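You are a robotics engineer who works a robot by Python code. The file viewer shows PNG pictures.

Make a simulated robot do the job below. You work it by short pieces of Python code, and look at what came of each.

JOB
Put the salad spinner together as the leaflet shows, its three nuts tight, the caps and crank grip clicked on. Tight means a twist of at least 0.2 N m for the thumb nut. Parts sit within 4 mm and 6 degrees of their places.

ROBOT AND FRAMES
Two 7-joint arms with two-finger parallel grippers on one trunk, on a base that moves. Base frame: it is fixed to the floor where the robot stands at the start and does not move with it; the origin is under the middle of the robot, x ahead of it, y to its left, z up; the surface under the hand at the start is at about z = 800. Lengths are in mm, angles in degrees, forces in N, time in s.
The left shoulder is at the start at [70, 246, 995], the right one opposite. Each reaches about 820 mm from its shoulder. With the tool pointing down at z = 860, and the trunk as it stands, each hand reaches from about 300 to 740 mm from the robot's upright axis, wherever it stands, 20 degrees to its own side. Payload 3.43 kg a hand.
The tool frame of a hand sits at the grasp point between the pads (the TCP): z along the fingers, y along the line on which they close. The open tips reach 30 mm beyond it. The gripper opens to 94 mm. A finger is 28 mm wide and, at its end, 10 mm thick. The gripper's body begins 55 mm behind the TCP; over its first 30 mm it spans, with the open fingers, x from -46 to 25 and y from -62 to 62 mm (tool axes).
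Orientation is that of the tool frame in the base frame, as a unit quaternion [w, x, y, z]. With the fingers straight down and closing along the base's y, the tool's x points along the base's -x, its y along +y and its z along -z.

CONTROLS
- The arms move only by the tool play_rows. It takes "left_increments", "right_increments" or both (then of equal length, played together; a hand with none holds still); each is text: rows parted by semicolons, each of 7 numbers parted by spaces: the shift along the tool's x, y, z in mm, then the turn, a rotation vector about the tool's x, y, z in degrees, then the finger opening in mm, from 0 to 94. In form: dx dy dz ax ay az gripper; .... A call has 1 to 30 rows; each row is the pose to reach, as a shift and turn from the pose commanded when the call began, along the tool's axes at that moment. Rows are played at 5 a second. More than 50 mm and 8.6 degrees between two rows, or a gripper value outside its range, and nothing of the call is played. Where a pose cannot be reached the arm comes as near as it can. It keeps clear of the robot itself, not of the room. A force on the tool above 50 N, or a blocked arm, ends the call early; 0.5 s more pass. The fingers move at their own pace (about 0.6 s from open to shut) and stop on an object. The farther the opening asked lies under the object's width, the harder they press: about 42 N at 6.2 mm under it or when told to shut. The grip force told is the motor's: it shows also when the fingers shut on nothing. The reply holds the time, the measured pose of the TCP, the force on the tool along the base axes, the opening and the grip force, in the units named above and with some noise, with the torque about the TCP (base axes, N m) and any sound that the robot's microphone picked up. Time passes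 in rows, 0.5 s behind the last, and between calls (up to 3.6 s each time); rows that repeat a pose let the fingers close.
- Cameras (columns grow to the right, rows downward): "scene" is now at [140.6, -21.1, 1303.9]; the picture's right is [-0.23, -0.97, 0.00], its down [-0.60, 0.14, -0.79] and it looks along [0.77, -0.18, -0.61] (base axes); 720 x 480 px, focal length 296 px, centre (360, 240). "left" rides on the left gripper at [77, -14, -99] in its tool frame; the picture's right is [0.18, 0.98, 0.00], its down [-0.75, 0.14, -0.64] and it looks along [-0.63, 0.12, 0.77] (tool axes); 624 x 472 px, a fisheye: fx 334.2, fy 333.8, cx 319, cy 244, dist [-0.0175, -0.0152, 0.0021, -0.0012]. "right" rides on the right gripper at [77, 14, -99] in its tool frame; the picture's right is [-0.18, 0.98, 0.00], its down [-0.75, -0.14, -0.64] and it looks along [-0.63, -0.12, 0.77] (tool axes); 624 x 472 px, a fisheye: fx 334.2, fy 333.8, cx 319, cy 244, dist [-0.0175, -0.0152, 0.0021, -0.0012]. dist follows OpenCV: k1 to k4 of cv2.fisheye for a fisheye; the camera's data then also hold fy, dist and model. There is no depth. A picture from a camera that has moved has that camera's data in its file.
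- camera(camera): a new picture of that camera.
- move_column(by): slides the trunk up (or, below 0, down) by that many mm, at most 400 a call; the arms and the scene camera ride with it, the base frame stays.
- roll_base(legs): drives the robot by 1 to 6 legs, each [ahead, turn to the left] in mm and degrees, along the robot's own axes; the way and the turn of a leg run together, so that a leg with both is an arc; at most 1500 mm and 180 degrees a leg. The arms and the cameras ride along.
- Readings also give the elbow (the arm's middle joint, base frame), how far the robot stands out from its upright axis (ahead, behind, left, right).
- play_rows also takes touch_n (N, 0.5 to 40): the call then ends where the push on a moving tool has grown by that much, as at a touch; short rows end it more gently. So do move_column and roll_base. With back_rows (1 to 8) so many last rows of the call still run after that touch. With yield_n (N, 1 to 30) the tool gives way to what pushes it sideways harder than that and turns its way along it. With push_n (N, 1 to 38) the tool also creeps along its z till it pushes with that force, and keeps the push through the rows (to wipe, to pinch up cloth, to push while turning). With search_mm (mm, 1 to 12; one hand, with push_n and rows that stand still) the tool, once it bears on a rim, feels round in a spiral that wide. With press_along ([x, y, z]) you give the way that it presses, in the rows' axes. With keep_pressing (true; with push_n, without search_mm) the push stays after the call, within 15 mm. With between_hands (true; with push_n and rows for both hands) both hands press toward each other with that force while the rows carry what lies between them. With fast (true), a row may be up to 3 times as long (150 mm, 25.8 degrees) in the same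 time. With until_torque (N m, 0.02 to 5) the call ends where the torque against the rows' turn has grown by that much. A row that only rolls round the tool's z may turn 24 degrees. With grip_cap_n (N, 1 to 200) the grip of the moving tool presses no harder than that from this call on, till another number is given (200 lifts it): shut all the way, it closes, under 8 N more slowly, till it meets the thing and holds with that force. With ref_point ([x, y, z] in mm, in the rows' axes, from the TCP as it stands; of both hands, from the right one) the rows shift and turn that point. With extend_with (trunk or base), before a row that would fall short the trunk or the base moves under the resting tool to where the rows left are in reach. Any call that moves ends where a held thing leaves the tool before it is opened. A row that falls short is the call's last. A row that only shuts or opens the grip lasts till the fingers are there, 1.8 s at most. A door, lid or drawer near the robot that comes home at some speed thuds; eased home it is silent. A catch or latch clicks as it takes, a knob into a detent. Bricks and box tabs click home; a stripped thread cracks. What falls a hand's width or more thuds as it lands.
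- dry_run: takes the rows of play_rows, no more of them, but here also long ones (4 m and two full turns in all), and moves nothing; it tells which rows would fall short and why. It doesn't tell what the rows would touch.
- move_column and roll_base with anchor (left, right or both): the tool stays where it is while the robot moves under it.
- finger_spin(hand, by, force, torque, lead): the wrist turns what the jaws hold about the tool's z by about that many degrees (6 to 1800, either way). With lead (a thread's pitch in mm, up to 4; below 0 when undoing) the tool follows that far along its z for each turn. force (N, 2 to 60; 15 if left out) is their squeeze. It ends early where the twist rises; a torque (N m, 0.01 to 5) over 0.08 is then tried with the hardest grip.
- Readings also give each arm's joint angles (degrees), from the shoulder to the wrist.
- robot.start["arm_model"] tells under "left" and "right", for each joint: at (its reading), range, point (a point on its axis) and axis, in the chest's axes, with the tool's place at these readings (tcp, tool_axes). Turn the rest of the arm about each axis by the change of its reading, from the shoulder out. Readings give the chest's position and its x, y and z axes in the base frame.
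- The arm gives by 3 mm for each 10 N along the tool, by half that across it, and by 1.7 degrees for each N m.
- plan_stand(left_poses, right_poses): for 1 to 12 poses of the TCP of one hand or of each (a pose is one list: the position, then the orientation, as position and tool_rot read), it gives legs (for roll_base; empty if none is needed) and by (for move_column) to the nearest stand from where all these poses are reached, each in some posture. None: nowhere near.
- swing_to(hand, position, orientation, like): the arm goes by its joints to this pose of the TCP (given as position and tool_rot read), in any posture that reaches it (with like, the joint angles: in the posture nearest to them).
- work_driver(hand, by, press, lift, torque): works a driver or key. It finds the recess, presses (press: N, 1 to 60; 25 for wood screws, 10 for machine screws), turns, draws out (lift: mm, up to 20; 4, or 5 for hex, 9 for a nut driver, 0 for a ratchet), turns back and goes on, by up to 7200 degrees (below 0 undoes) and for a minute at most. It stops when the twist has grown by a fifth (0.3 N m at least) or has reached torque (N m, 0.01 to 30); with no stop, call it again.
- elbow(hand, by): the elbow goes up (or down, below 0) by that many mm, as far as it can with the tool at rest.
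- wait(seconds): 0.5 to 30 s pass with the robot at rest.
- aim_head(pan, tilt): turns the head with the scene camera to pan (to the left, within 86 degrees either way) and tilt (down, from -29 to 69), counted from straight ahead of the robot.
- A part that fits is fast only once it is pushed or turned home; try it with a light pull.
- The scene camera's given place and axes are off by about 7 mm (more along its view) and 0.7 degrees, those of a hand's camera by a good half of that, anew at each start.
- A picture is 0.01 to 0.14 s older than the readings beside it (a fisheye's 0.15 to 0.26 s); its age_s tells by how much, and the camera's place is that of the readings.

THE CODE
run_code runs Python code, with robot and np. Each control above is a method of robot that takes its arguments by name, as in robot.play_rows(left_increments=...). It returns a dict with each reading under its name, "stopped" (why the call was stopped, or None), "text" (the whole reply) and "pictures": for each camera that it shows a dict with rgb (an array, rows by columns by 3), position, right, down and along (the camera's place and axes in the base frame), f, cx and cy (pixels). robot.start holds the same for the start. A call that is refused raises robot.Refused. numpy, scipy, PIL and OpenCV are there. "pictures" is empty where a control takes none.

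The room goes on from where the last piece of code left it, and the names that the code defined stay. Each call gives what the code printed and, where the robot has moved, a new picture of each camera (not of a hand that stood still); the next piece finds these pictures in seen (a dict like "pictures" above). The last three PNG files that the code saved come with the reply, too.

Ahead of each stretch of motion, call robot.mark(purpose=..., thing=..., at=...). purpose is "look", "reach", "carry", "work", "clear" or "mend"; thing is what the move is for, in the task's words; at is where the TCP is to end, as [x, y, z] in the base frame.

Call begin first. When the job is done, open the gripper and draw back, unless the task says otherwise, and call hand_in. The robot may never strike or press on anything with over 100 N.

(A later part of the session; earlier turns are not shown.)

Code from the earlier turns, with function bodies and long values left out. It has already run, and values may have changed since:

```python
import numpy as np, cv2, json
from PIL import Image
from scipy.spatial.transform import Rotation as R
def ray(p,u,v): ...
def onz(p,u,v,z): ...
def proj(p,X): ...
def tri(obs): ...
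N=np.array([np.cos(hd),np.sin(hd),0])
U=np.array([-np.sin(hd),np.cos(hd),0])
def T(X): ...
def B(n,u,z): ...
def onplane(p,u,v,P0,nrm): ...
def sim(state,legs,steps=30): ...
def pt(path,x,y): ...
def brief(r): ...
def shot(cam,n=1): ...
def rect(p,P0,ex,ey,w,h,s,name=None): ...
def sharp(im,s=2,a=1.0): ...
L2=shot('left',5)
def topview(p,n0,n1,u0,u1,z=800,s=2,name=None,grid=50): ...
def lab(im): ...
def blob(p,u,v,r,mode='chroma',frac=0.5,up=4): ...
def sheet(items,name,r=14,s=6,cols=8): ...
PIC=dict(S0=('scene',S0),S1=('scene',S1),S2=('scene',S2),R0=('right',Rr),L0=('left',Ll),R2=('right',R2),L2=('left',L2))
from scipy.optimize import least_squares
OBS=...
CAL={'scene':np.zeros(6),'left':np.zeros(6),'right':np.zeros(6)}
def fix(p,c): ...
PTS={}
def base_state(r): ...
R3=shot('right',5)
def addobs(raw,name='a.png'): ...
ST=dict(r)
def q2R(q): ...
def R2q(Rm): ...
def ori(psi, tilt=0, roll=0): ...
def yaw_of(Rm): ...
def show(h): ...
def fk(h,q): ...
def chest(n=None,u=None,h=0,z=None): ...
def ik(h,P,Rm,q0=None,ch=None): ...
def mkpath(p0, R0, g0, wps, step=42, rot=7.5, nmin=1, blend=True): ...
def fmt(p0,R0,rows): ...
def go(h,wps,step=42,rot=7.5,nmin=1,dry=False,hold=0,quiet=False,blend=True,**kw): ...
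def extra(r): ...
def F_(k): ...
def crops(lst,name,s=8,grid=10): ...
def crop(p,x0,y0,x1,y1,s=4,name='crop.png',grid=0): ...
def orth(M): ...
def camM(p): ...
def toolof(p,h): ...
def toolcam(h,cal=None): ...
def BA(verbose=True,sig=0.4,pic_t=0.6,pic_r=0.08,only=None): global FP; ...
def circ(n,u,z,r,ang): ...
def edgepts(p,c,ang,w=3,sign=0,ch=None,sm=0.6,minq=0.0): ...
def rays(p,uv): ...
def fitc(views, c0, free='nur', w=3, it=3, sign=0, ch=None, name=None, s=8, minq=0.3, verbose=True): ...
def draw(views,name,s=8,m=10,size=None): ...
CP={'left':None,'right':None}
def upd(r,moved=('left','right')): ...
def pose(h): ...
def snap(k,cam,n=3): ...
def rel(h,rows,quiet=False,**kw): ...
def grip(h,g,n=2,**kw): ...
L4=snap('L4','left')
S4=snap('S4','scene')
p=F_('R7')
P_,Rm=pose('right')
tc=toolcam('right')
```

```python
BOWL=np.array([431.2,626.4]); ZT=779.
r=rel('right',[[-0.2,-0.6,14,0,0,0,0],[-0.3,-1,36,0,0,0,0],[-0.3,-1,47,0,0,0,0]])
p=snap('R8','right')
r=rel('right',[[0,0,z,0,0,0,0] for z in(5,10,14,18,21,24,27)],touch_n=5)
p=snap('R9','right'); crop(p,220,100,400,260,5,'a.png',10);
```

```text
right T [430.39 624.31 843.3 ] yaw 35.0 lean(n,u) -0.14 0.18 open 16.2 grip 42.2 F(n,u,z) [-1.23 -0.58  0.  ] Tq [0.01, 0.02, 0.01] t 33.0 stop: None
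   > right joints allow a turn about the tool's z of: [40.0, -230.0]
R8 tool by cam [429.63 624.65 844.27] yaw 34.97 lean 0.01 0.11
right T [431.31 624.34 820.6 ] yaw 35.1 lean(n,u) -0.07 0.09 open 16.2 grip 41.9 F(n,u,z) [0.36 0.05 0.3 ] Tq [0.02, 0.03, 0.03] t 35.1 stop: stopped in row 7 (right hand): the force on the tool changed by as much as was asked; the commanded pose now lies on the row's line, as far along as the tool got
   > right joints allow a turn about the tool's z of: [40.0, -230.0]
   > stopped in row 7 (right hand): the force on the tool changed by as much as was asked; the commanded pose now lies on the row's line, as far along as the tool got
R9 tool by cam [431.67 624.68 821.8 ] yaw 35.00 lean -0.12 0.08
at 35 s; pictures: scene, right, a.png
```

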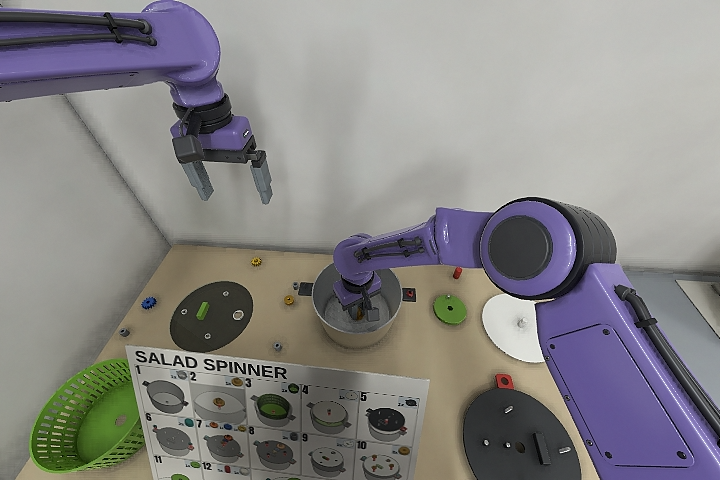

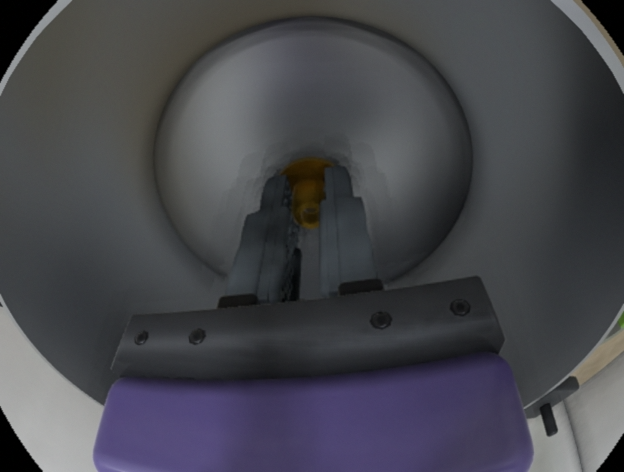

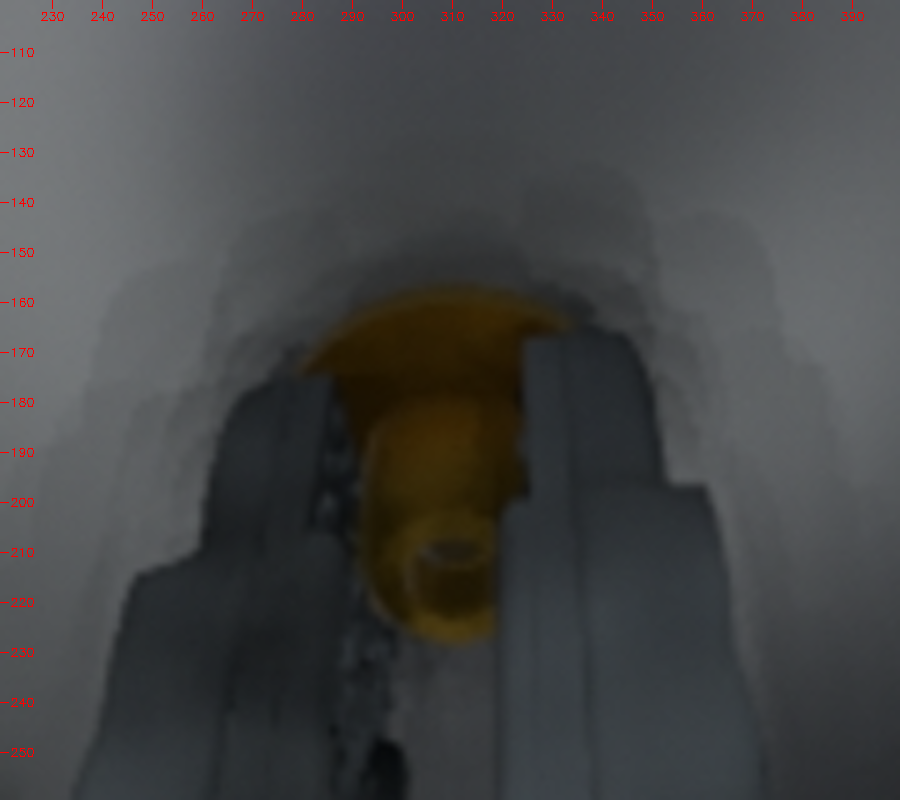

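```python
gch=lambda a:a[...,1]-0.5*(a[...,0]+a[...,2])
crops([(S4,20,345,140,130),(L2,430,130,130,130)],'a.png',5,20)
for k in('S2','S3','S4','L2','S0'): print(k,proj(F_(k),B(160,1055,875)))
bk=fitc([(F_('S2'),[(-20,150)]),(F_('S3'),[(-20,150)]),(F_('S4'),[(0,170)]),(F_('L2'),[(0,170)]),(F_('L3'),[(-20,60)])],(158,1052,870,90),'nuzr',w=8,it=4,sign=-1,ch=gch,name='b.png',s=3)
```

```text
S2 [170.51 234.47]
S3 [123.35 358.33]
S4 [ 91.44 410.61]
L2 [496.11 207.9 ]
S0 [137.82 163.46]
circle [ 163.78 1062.13  866.62   87.64] mad px 0.09 n 189
at 35 s; pictures: a.png, b.png
```

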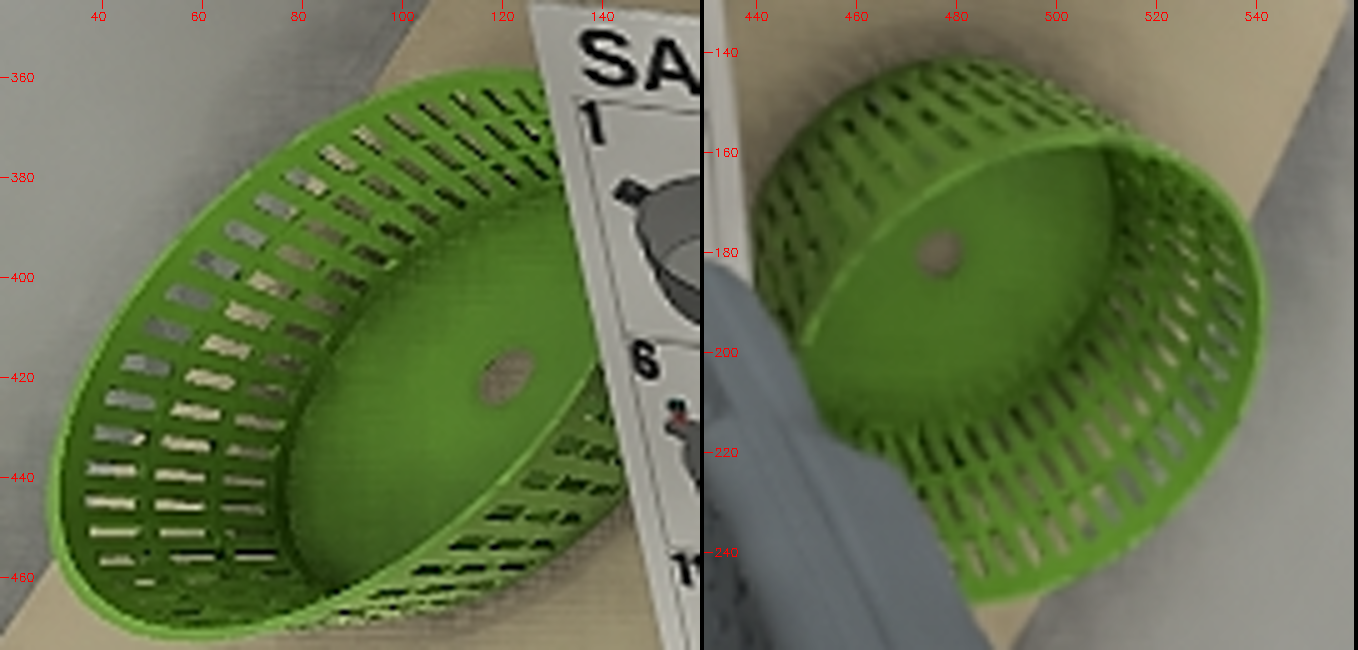

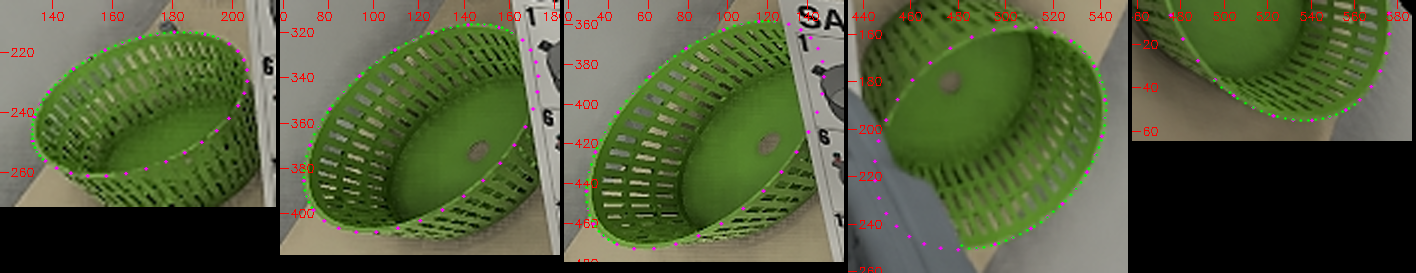

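```python
tc=toolcam('right')
im=rect(dict(tc,rgb=R3['rgb']),np.array([13.5,35,-25.]),np.array([0,1.,0]),np.array([0,0,1.]),45,62,12).copy()
for y in range(35,80,5): cv2.line(im,((y-35)*12,0),((y-35)*12,744),(255,0,0),1); cv2.putText(im,str(y),((y-35)*12+2,12),0,.4,(255,255,0))
for z in range(-25,37,5): cv2.line(im,(0,(z+25)*12),(540,(z+25)*12),(255,0,0),1); cv2.putText(im,str(z),(2,(z+25)*12-2),0,.4,(255,255,0))
Image.fromarray(im).save('a.png')
draw([(F_('S4'),[bk,(bk[0],bk[1],781,72),(bk[0],bk[1],781,10)]),(F_('L2'),[bk,(bk[0],bk[1],779,75),(bk[0],bk[1],781,10)])],'b.png',5)
draw([(F_('R7'),[(*BOWL,784,84),(*BOWL,888.7,98.3)]),(F_('R9'),[(*BOWL,784,84),(*BOWL,888.7,98.3)])],'c.png',2)
```

```text
at 35 s; pictures: a.png, b.png, c.png
```

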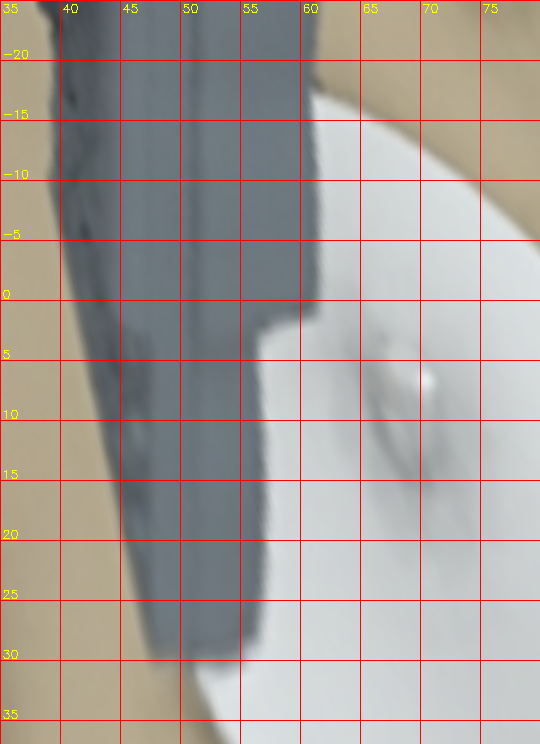

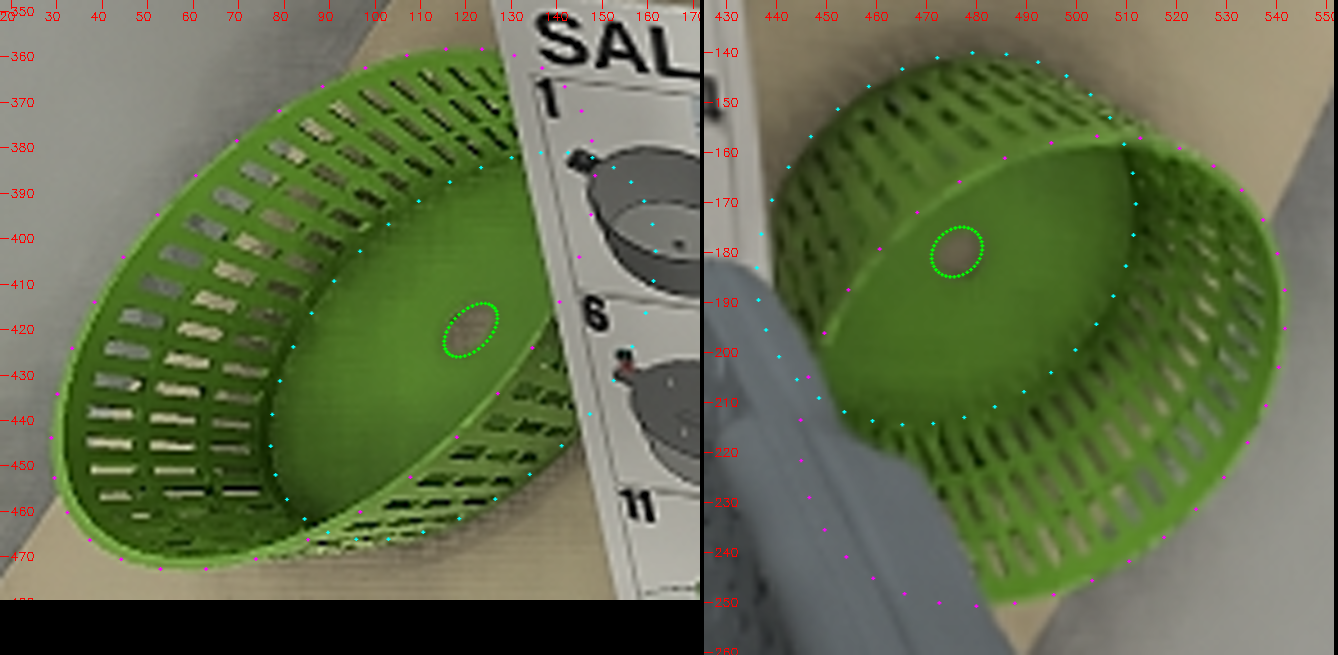

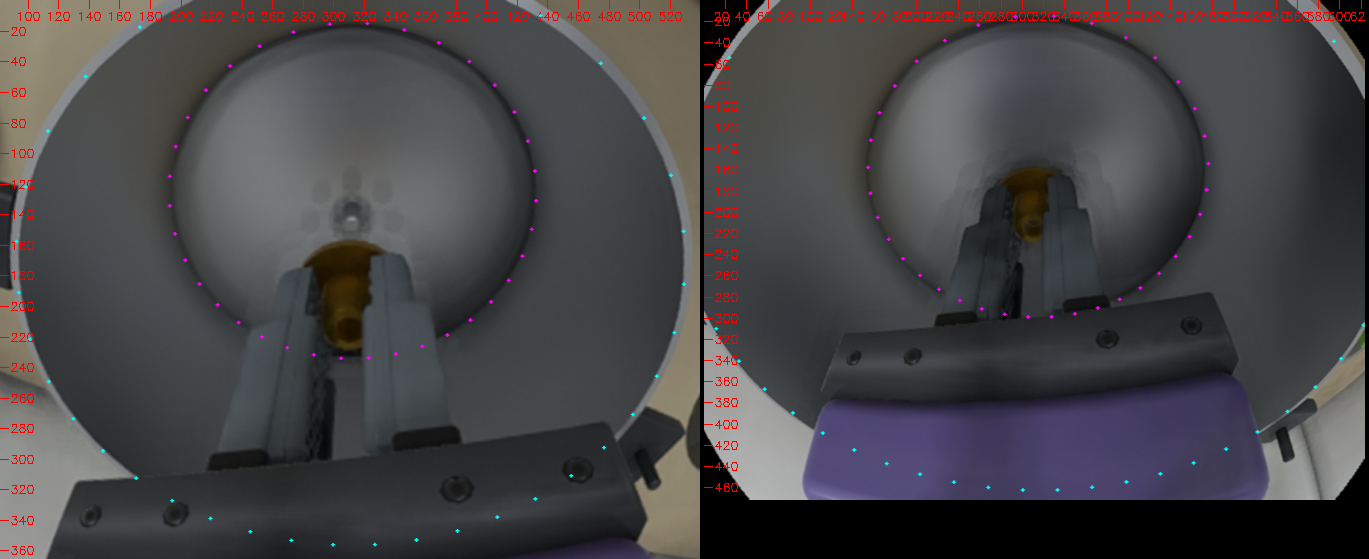

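```python
robot.mark(purpose='clear',thing='pivot cone',at=list(B(440,232,900)))
r=grip('right',34,1,quiet=True)
r=go('right',[(B(431,625,900),ori(35),34),(B(432,570,965),ori(28),36),(B(438,330,950),ori(8),40),(B(440,232,895),ori(0),40)],hold=1)
p=snap('R10','right'); crop(p,260,90,370,200,8,'a.png',10)
S5=snap('S5','scene'); crop(S5,310,265,410,345,8,'b.png',10);
print(ST['right_elbow'],ST['right_joint angles'],ST['chest position'])
```

```text
right T [440.22 232.24 896.4 ] yaw 0.4 lean(n,u) 0.11 0.04 open 40.4 grip 0.1 F(n,u,z) [-0.35  0.09 -0.3 ] Tq [-0.01, -0.01, 0.0] t 39.2 stop: None
   > right joints allow a turn about the tool's z of: [200.0, -230.0]
R10 tool by cam [441.94 232.73 896.28] yaw 0.49 lean 0.16 0.12
[735.0, -162.4, 1316.2] [136.9, 31.8, 5.2, 98.6, -27.6, -50.0, 25.9] [811.1, 306.3, 1154.5]
at 39 s; pictures: scene, right, a.png, b.png
```

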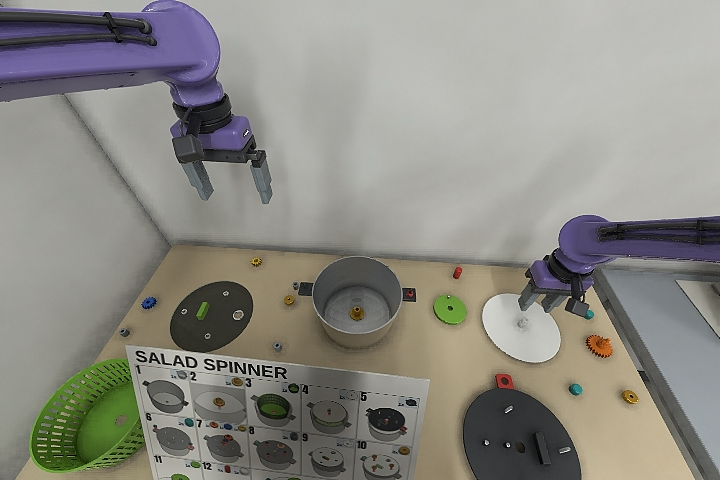

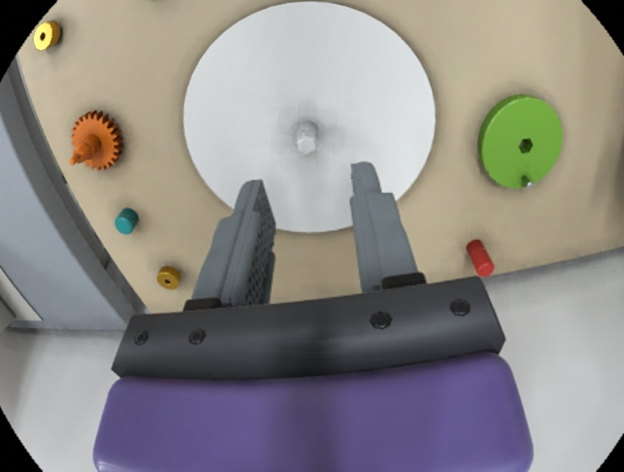

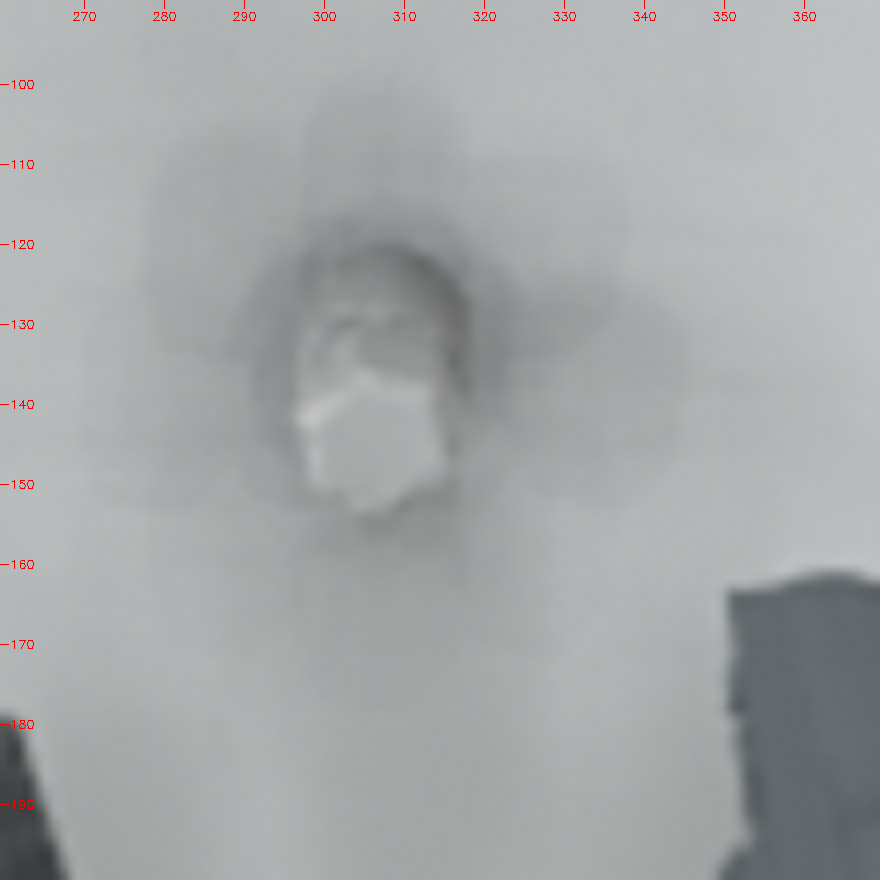

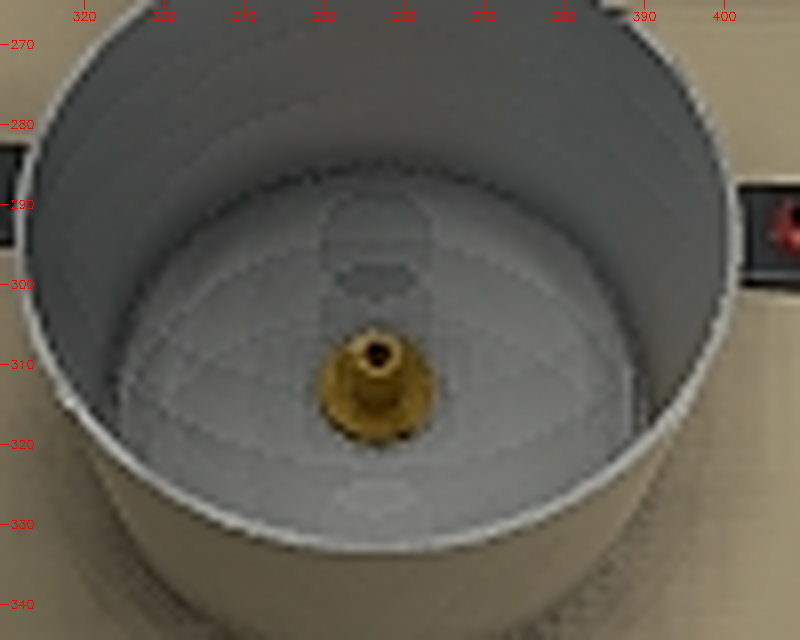

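```python
def lean(Rm,az,deg):
    # tilt so that the hand's top goes toward table azimuth az (fingers point the other way)
    d=np.cos(np.radians(az))*N+np.sin(np.radians(az))*U; return R.from_rotvec(np.cross([0,0,1.],d)*np.radians(deg))*Rm
def joints(h):
    c,A=chest(); _,_,pts=fk(h,ST[h+'_joint angles']); print(h,'q',ST[h+'_joint angles'],'elbow',T(ST[h+'_elbow']).round(),'wrist',T(c+A@pts[5]).round(),'stands',ST['stands out'],'chest',T(c).round(1))
# wall place from the room corner line
for k,uv in (('S3',(104,91)),('S3',(183,221)),('S4',(64,95)),('S4',(168,245))): print(k,T(onplane(F_(k),*uv,B(635,0,0),N)))
print(T(tri([(F_('S3'),187,223),(F_('S4'),173,244),(F_('L3'),476,232),(F_('L4'),493,205)])[0]))
RB=lean(ori(-90),0,9.2); zB=RB.apply([0,0,1]); PB=B(bk[0]+87.5,bk[1],875.5); print(T(PB-60*zB))
robot.mark(purpose='reach',thing='basket',at=list(PB))
wp=[(B(340,1020,1060),lean(ori(-62),0,6),50),(PB-70*zB,RB,34)]
r=go('left',wp,dry=True)
q,e=ik('left',PB,RB); c,A=chest(); print(q,e,T(c+A@fk('left',q)[2][3]))
```

```text
S3 [ 635.   1226.82 1174.23]
S3 [ 635.   1224.58  766.15]
S4 [ 635.   1232.96 1201.03]
S4 [ 635.   1238.25  746.63]
[ 592.89 1178.83  799.6 ]
[ 260.87 1062.13  934.73]
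14 every row is in reach
[ 132.85  113.75   40.7   119.49  -63.37 -123.22  -34.29] 0.007708520674212632 [ -50.84 1108.49 1070.68]
at 39 s; pictures: scene
```

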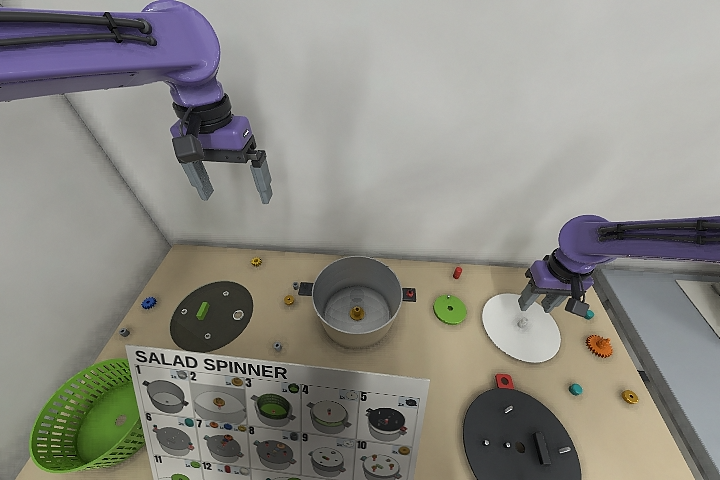

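```python
for k,uv in (('S2',(175,478)),('S2',(200,414)),('S1',(340,146)),('S1',(160,174))): print(k,T(onz(F_(k),*uv,0)))
r=go('left',wp[:1]); joints('left')
r=go('left',wp[1:],hold=1); joints('left')
p=snap('L5','left')
draw([(p,[bk,(bk[0],bk[1],781,10)])],'a.png',3)
```

```text
S2 [-302.96 1209.45    0.  ]
S2 [ -87.9  1211.56    0.  ]
S1 [-209.27 1217.65    0.  ]
S1 [-1212.96  1220.97     0.  ]
left T [ 338.59 1019.25 1058.  ] yaw -61.8 lean(n,u) -5.96 -0.13 open 50.6 grip 0.1 F(n,u,z) [-0.2   0.22 -0.3 ] Tq [0.01, -0.01, 0.0] t 42.0 stop: None
   > left joints allow a turn about the tool's z of: [180.0, -160.0]
left q [153.8, 85.0, 39.1, 110.0, -28.9, -134.3, 12.0] elbow [  46. 1124. 1184.] wrist [ 359. 1021. 1247.] stands [559.0, 272.0, 599.0, 465.0] chest [ -62.7  590.9 1152.7]
left T [ 262.86 1061.76  947.8 ] yaw -90.0 lean(n,u) -8.99 0.09 open 34.9 grip 0.1 F(n,u,z) [ 0.2  -0.22 -0.6 ] Tq [-0.03, -0.01, 0.03] t 43.9 stop: None
   > left joints allow a turn about the tool's z of: [160.0, -200.0]
left q [140.7, 111.6, 45.4, 120.0, -44.1, -143.0, -19.1] elbow [ -31. 1114. 1075.] wrist [ 294. 1063. 1134.] stands [559.0, 272.0, 591.0, 468.0] chest [ -62.9  590.8 1153.1]
L5 tool by cam [ 262.69 1062.83  946.94] yaw -90.02 lean -9.00 0.10
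at 44 s; pictures: scene, left, a.png
```

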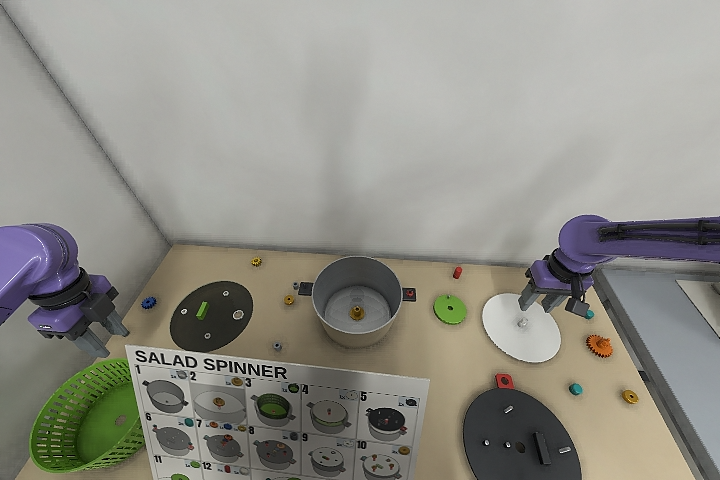

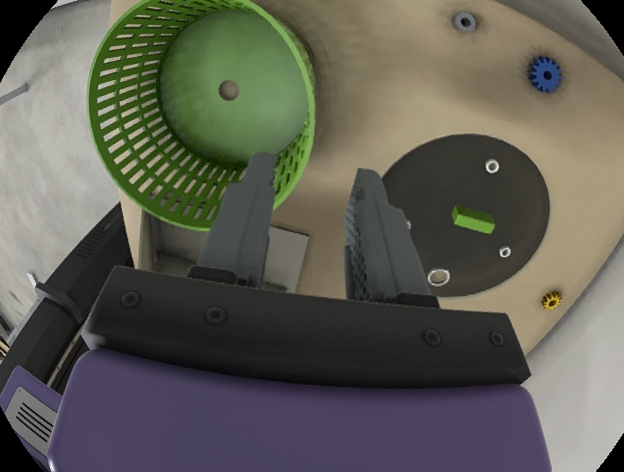

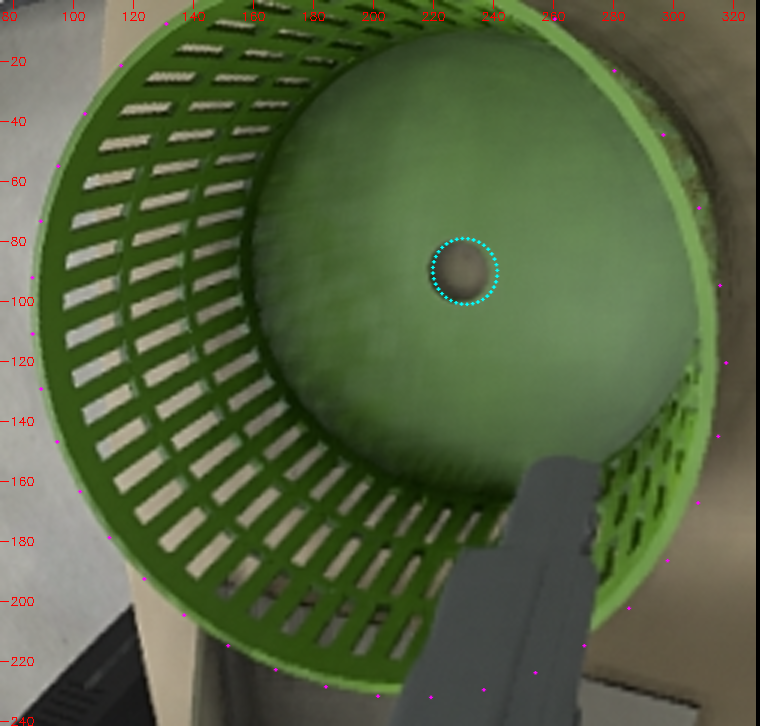

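```python
addobs([('blue','L5',545.5,74,24,'chroma'),('yellow','L5',552,300,15,'all'),('cvL','L5',492,166,10,'light'),('cvF','L5',505,252,9,'light'),('sp2','L5',464,21,17,'chroma'),('bhole','L5',228.7,90,14,'chroma'),('bhole','S4',121,420,9,'chroma'),('bhole','L2',476.5,180,8,'chroma'),
('teal2','R10',126.5,221,17,'chroma'),('nut2','R10',169,277.5,16,'all'),('red','R10',480.5,258,24,'chroma'),('ghole','R10',525.5,146,11,'dark'),('nut1h','R10',42.5,36.5,5,'dark')],'b.png')
_=BA(only=['blue','yellow','sp2','bhole','cvL','red','teal2','nut2','ghole'])
p=F_('L5')
for z in(862,864,866):
    bo=fitc([(p,[(-25,10),(120,270)])],(162.5,1062,z,87),'nur',w=4,sign=-1,ch=gch,name='a.png',s=3)
for z in(780,782): hb=fitc([(p,None)],(163,1062,z,9.5),'nur',w=3,sign=1,ch=gch)
bo=fitc([(p,[(-25,10),(120,270)]),(F_('S2'),[(-20,150)]),(F_('S3'),[(-20,150)]),(F_('S4'),[(0,170)]),(F_('L2'),[(0,170)])],(162.5,1062,864,87),'nuzr',w=3,sign=-1,ch=gch)
```

```text
scene [5.71, -0.93, 0.99, 0.38, 0.53, -0.18] sd [1.1, 1.33, 1.06, 0.1, 0.07, 0.06]
left [1.95, 2.42, 1.5, 0.0, 0.46, 0.17] sd [0.28, 0.51, 0.94, 0.1, 0.08, 0.07]
right [3.46, -0.58, -8.69, -0.21, 0.18, -0.13] sd [0.3, 0.56, 0.93, 0.12, 0.08, 0.06]
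finger [13.51  0.3  30.01  0.09] res 0.2920374351813848 rms 0.2011320146766446
bhole [ 163.1 1062.2  782.5] sd [0.7 0.7 1.3] maxres 0.0
blue [ 413.2 1152.2  785.2] sd [0.9 0.7 1.4] maxres 0.3
cvL [ 399.4 1054.3  782.1] sd [0.7 0.7 1.3] maxres 1.0
ghole [465.2 395.1 789.4] sd [0.6 0.5 1.1] maxres 0.2
nut2 [555.9  64.4 784.3] sd [0.7 1.1 1.4] maxres 0.3
red [573.5 363.6 795.9] sd [0.7 0.6 1.2] maxres 0.3
sp2 [ 332.4 1163.2  787.7] sd [0.8 0.7 1.5] maxres 0.2
teal2 [481.6  51.9 785.8] sd [0.6 0.7 1.2] maxres 0.4
yellow [567.8 925.  783.5] sd [0.8 0.7 1.5] maxres 0.3
circle [ 160.08 1060.57  862.     89.19] mad px 0.08 n 47
circle [ 161.23 1061.39  864.     88.23] mad px 0.08 n 47
circle [ 162.38 1062.21  866.     87.26] mad px 0.08 n 47
circle [ 161.66 1061.76  780.      9.4 ] mad px 0.06 n 90
circle [ 162.45 1062.32  782.      9.33] mad px 0.06 n 90
circle [ 163.22 1062.53  866.45   87.53] mad px 0.10 n 215
at 44 s; pictures: b.png, a.png
```

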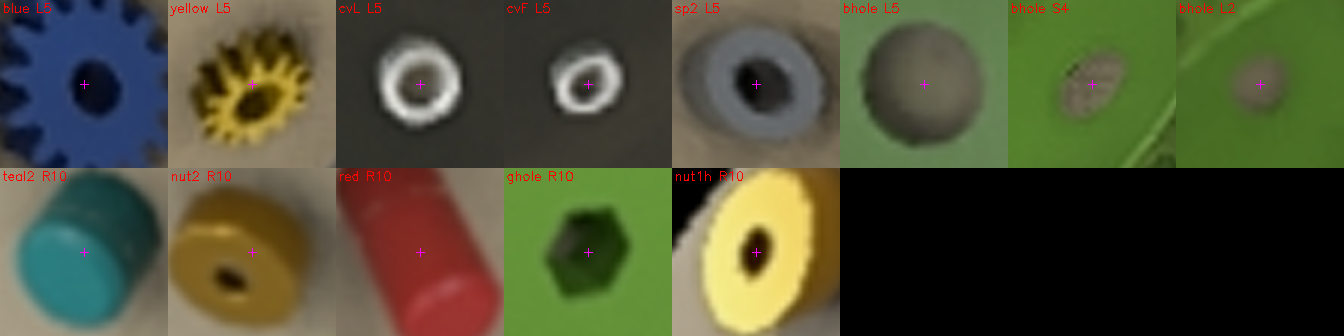

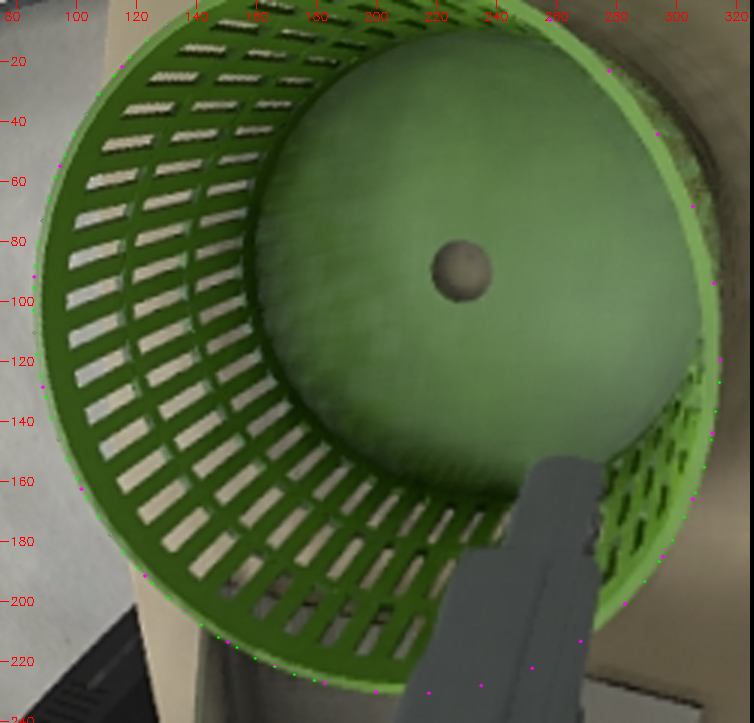

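```python
PB=B(162.5+86.6,1062.3,875.2)
r=go('left',[(PB,RB,16)],step=28)
r=grip('left',0,1)
p=snap('L6','left')
hb=fitc([(p,None)],(163,1062,782,9.4),'nur',w=6,sign=1,ch=gch)
draw([(p,[(162.5,1062.3,866.2,87.2),hb])],'a.png',2)
```

```text
left T [ 250.68 1061.63  874.9 ] yaw -90.0 lean(n,u) -9.35 0.12 open 16.8 grip 0.2 F(n,u,z) [ 0.07 -0.07  0.1 ] Tq [0.03, 0.01, -0.01] t 45.3 stop: None
   > left joints allow a turn about the tool's z of: [160.0, -210.0]
left T [ 250.61 1061.7   875.  ] yaw -90.1 lean(n,u) -9.25 0.08 open 4.3 grip 42.0 F(n,u,z) [-0.8   1.03  0.9 ] Tq [0.0, -0.06, -0.01] t 45.9 stop: None
   > left joints allow a turn about the tool's z of: [160.0, -210.0]
L6 tool by cam [ 248.95 1061.77  874.2 ] yaw -90.10 lean -9.21 -0.00
circle [ 162.41 1061.46  782.      9.35] mad px 0.07 n 90
at 46 s; pictures: scene, left, a.png
```

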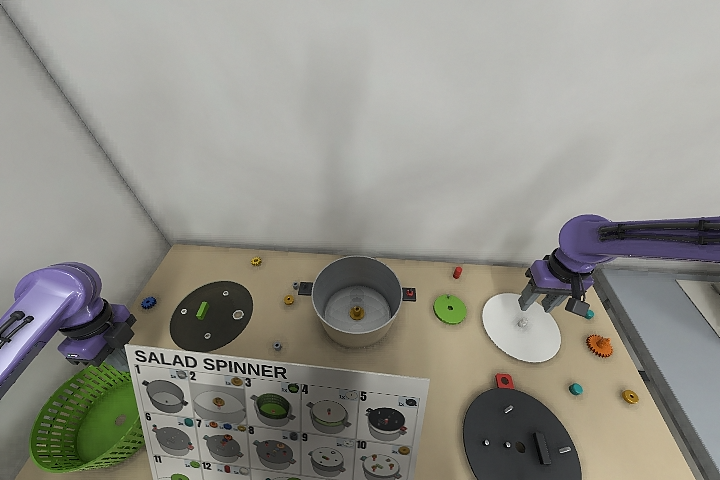

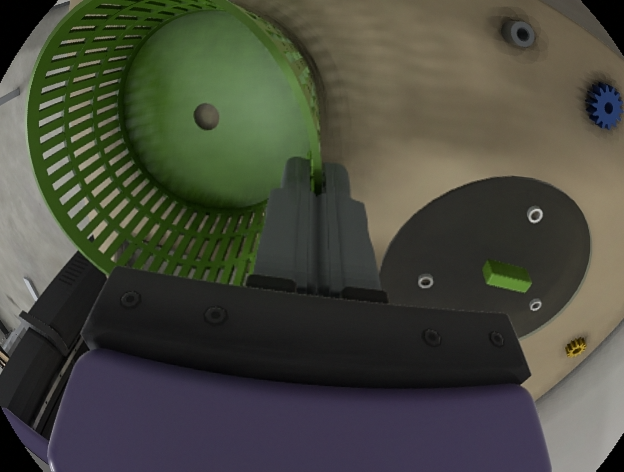

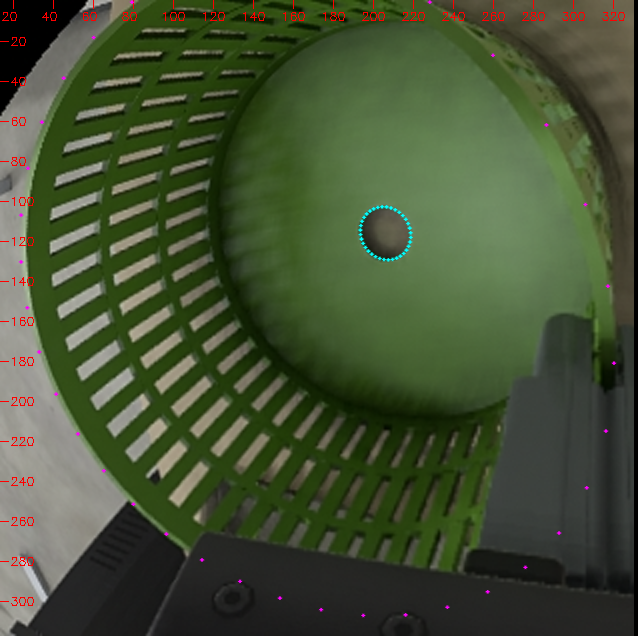

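```python
P6,R6_=pose('left'); hole_t=R6_.inv().apply(B(*hb[:3])-P6); print('hole in tool',hole_t)
def bori(az): return lean(ori(-90+az),az,9.2)
def bpos(n,u,z,az): return B(n+86.6*np.cos(np.radians(az)),u+86.6*np.sin(np.radians(az)),z)
robot.mark(purpose='carry',thing='basket',at=list(bpos(*BOWL,897,45)))
r=go('left',[(bpos(170,1064,915,0),bori(0)),(bpos(280,1062,1000,8),bori(8)),(bpos(390,1000,1035,20),bori(20))],step=36,hold=1); joints('left')
p=snap('L7','left'); print(blob(PIC['L6'][1],206.5,116,17,'chroma'),blob(p,206.5,116,19,'chroma'))
```

```text
hole in tool [ -0.43 -70.66 104.87]
left T [ 474.18 1030.42 1035.9 ] yaw -69.9 lean(n,u) -8.69 -3.16 open 4.2 grip 41.9 F(n,u,z) [-0.47  0.52 -2.1 ] Tq [0.04, -0.15, -0.03] t 48.7 stop: None
   > left joints allow a turn about the tool's z of: [160.0, -250.0]
left q [130.3, 52.0, 37.7, 72.3, -22.9, -108.2, -28.8] elbow [ 168. 1055. 1262.] wrist [ 502. 1041. 1224.] stands [628.0, 272.0, 540.0, 468.0] chest [ -62.6  591.1 1155.9]
L7 tool by cam [ 473.06 1030.5  1034.95] yaw -70.01 lean -8.66 -3.12
(206.33336115326253, 116.06587506322711) (205.7073442602361, 116.27155551369003)
at 49 s; pictures: scene, left
```

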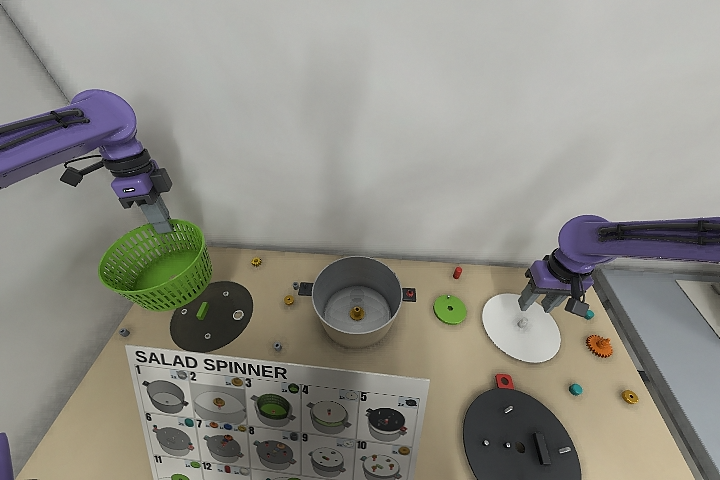

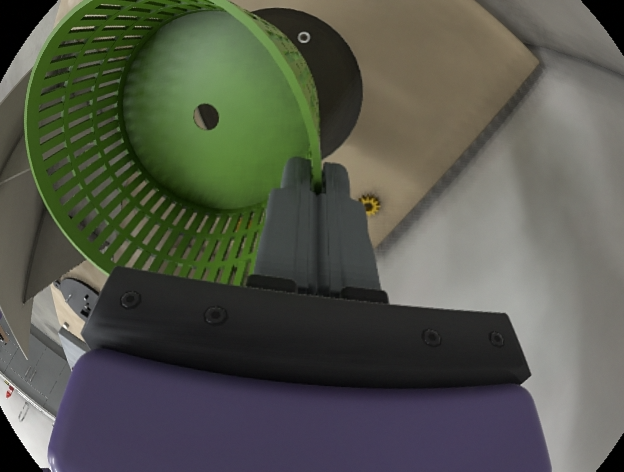

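```python
r=go('left',[(bpos(425,720,1032,40),bori(40)),(bpos(*BOWL,1015,45),bori(45)),(bpos(*BOWL,965,45),bori(45))],step=38,hold=1); joints('left')
p=snap('L8','left'); P_,Rm=pose('left'); print('hole',T(P_+Rm.apply(hole_t)))
draw([(p,[(*BOWL,888.7,101),(*BOWL,888.7,98.3),(*BOWL,806,6.5)])],'a.png',2.2)
```

```text
left T [492.55 687.5  964.6 ] yaw -45.2 lean(n,u) -6.57 -6.24 open 3.8 grip 42.3 F(n,u,z) [ 0.43  0.12 -0.7 ] Tq [0.07, -0.08, -0.03] t 51.8 stop: None
   > left joints allow a turn about the tool's z of: [240.0, -190.0]
left q [119.8, 15.4, 43.3, 78.0, -17.9, -77.7, 13.3] elbow [ 265.  895. 1277.] wrist [ 514.  709. 1153.] stands [638.0, 272.0, 381.0, 468.0] chest [ -63.   590.7 1156.4]
L8 tool by cam [491.59 687.8  964.69] yaw -45.24 lean -6.66 -6.30
hole [430.21 626.88 872.44]
at 52 s; pictures: scene, left, a.png
```

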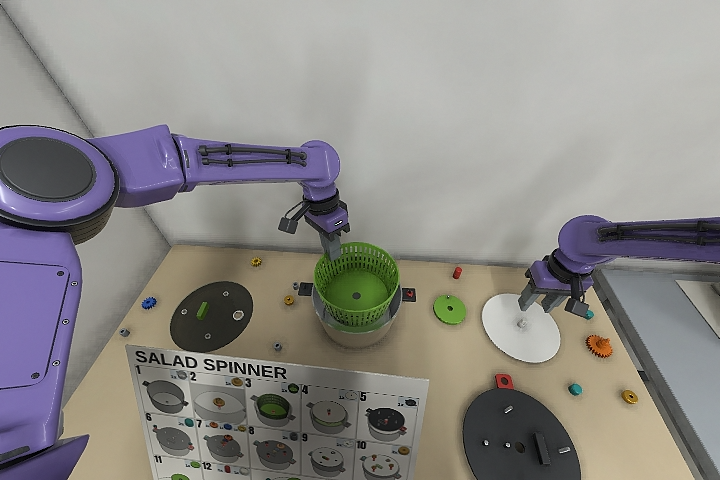

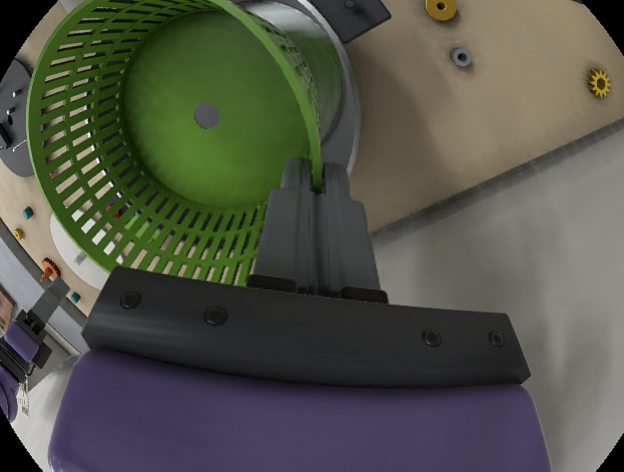

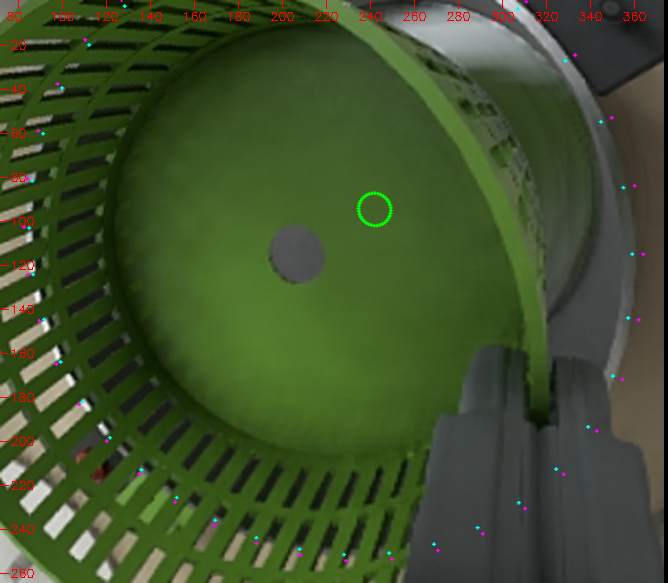

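```python
DP={}
def F_(k): return fix(PIC[k][1],CAL[PIC[k][0]]+DP.get(k,0))
def reg(k,items,name='r.png',pt=1.0,pr=0.1,setcp=True):
    cam,p0=PIC[k]; p=fix(p0,cam); ob=[]
    for it in items:
        nm,rr,md=it[:3]; uv=it[3] if len(it)>3 else proj(p,PTS[nm])
        try: ob.append((nm,)+(blob(p0,uv[0],uv[1],rr,md) if md else tuple(uv)))
        except Exception as e: print(nm,e)
    X=np.array([PTS[o[0]] for o in ob]); uv=np.array([o[1:] for o in ob]); sg=np.hypot(0.3,0.5*334/np.linalg.norm(X-p['position'],axis=1))[:,None]
    f=lambda d:np.concatenate([((np.atleast_2d(proj(fix(p0,CAL[cam]+d),X))-uv)/sg).ravel(),d/np.array([pt]*3+[pr]*3)])
    s=least_squares(f,np.zeros(6),loss='soft_l1'); DP[k]=s.x
    print('reg',k,'before',{o[0]:e.round(1).tolist() for o,e in zip(ob,np.atleast_2d(proj(p,X))-uv)},'after',np.abs(np.atleast_2d(proj(F_(k),X))-uv).max().round(1))
    if name: sheet([(o[0],p0,o[1],o[2]) for o in ob],name,r=22,s=4)
    if cam!='scene':
        tp=toolof(fix(p0,s.x),cam); print('  tool',T(tp[0]),'shift',T(tp[0])-T(toolof(p0,cam)[0]))
        if setcp: CP[cam]=tp
    return F_(k)
p=reg('L8',[('sp1',15,'chroma'),('yellow',20,'all'),('teal1',9,'chroma'),('teal2',8,'chroma'),('pegL',0,None,(349.5,3))])
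P_,Rm=pose('left')
hb2=fitc([(p,None)],(*T(P_+Rm.apply(hole_t)),9.35),'nur',w=3,sign=1,ch=lambda a:a[...,1]-a[...,2]); print(hb2)
draw([(p,[(*BOWL,888.7,101),(*BOWL,888.7,98.3),hb2])],'a.png',2.2)
```

```text
reg L8 before {'sp1': [-0.7, 0.9], 'yellow': [0.5, 0.2], 'teal1': [-0.1, 1.1], 'teal2': [0.9, 1.1], 'pegL': [3.4, -0.5]} after 1.8
  tool [492.42 688.43 964.94] shift [0.82 0.63 0.24]
circle [430.79 627.97 872.77   9.34] mad px 0.08 n 90
[430.79 627.97 872.77   9.34]
at 52 s; pictures: r.png, a.png
```

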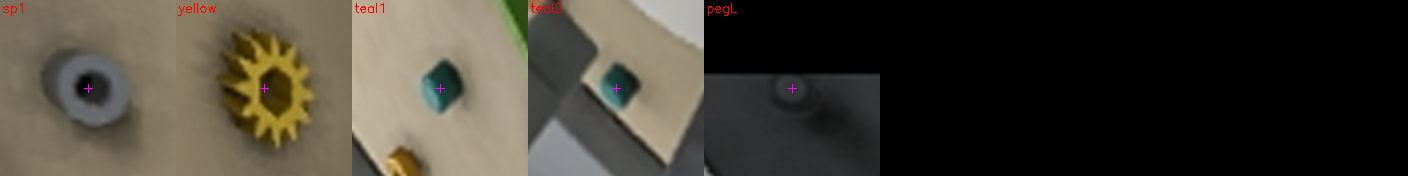

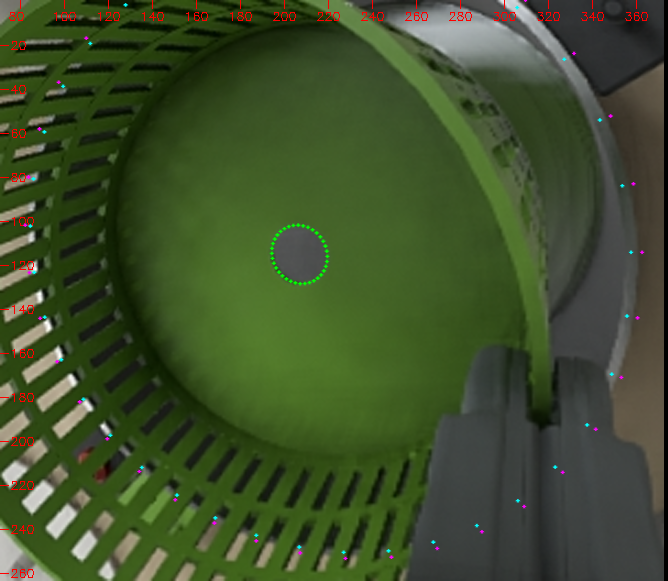

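```python
BOWL=np.array([430.4,625.3])
def shift(h,dn,du,dz,**kw):
    P_,Rm=pose(h); return go(h,[(P_+dn*N+du*U+[0,0,dz],Rm)],**kw)
r=shift('left',BOWL[0]-hb2[0],BOWL[1]-hb2[1],813-hb2[2],step=25,hold=1)
p=snap('L9','left'); P_,Rm=pose('left'); print(T(P_+Rm.apply(hole_t)))
crop(p,180,90,235,145,12,'a.png',10);
```

```text
left T [492.57 683.46 904.8 ] yaw -45.2 lean(n,u) -6.57 -6.25 open 3.8 grip 41.5 F(n,u,z) [-0.52 -0.47 -1.2 ] Tq [0.09, -0.12, 0.0] t 53.1 stop: None
   > left joints allow a turn about the tool's z of: [210.0, -190.0]
L9 tool by cam [491.5  685.13 905.98] yaw -45.19 lean -6.63 -6.37
[430.22 624.04 813.77]
at 53 s; pictures: scene, left, a.png
```

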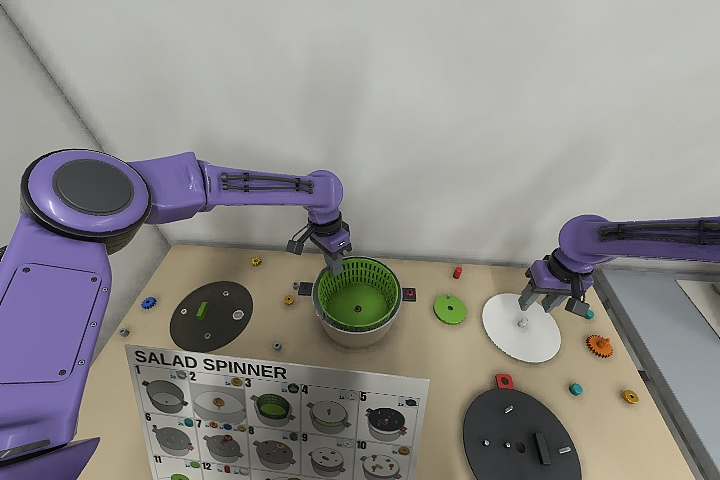

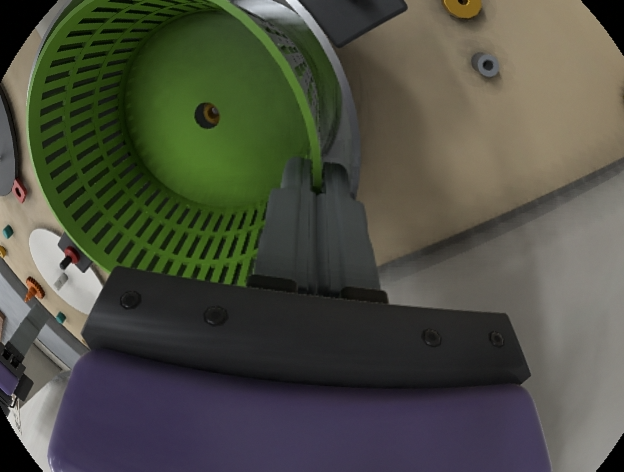

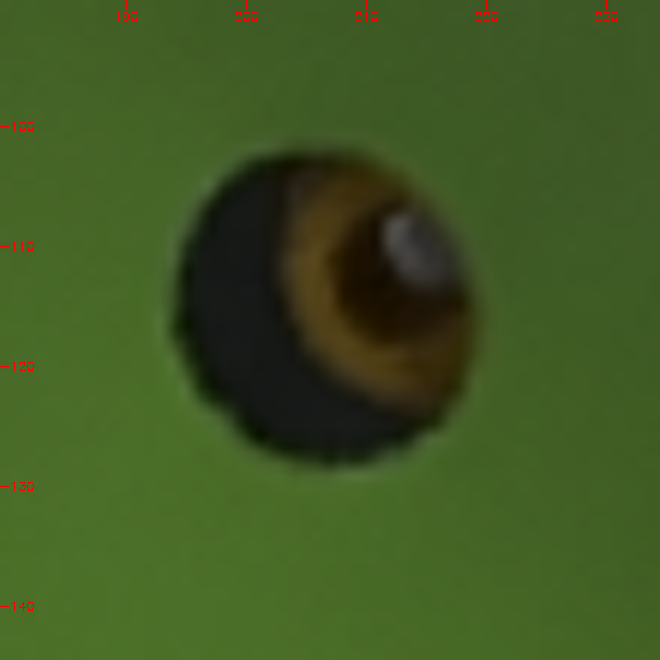

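```python
hb3=fitc([(p,None)],(*T(P_+Rm.apply(hole_t)),9.35),'nur',w=3,sign=1,ch=lambda a:a[...,1]-a[...,0]*.5-a[...,2]*.5)
for z in(805,806.5,808): print(T(onz(p,212.7,112.3,z)))
print(T(onz(p,214.3,110.3,799.5)))
```

```text
circle [429.87 624.68 813.77   9.23] mad px 0.07 n 90
[430.57 624.75 805.  ]
[430.66 625.62 806.5 ]
[430.74 626.48 808.  ]
[429.88 623.57 799.5 ]
at 53 s; pictures: none, as the robot has not moved
```

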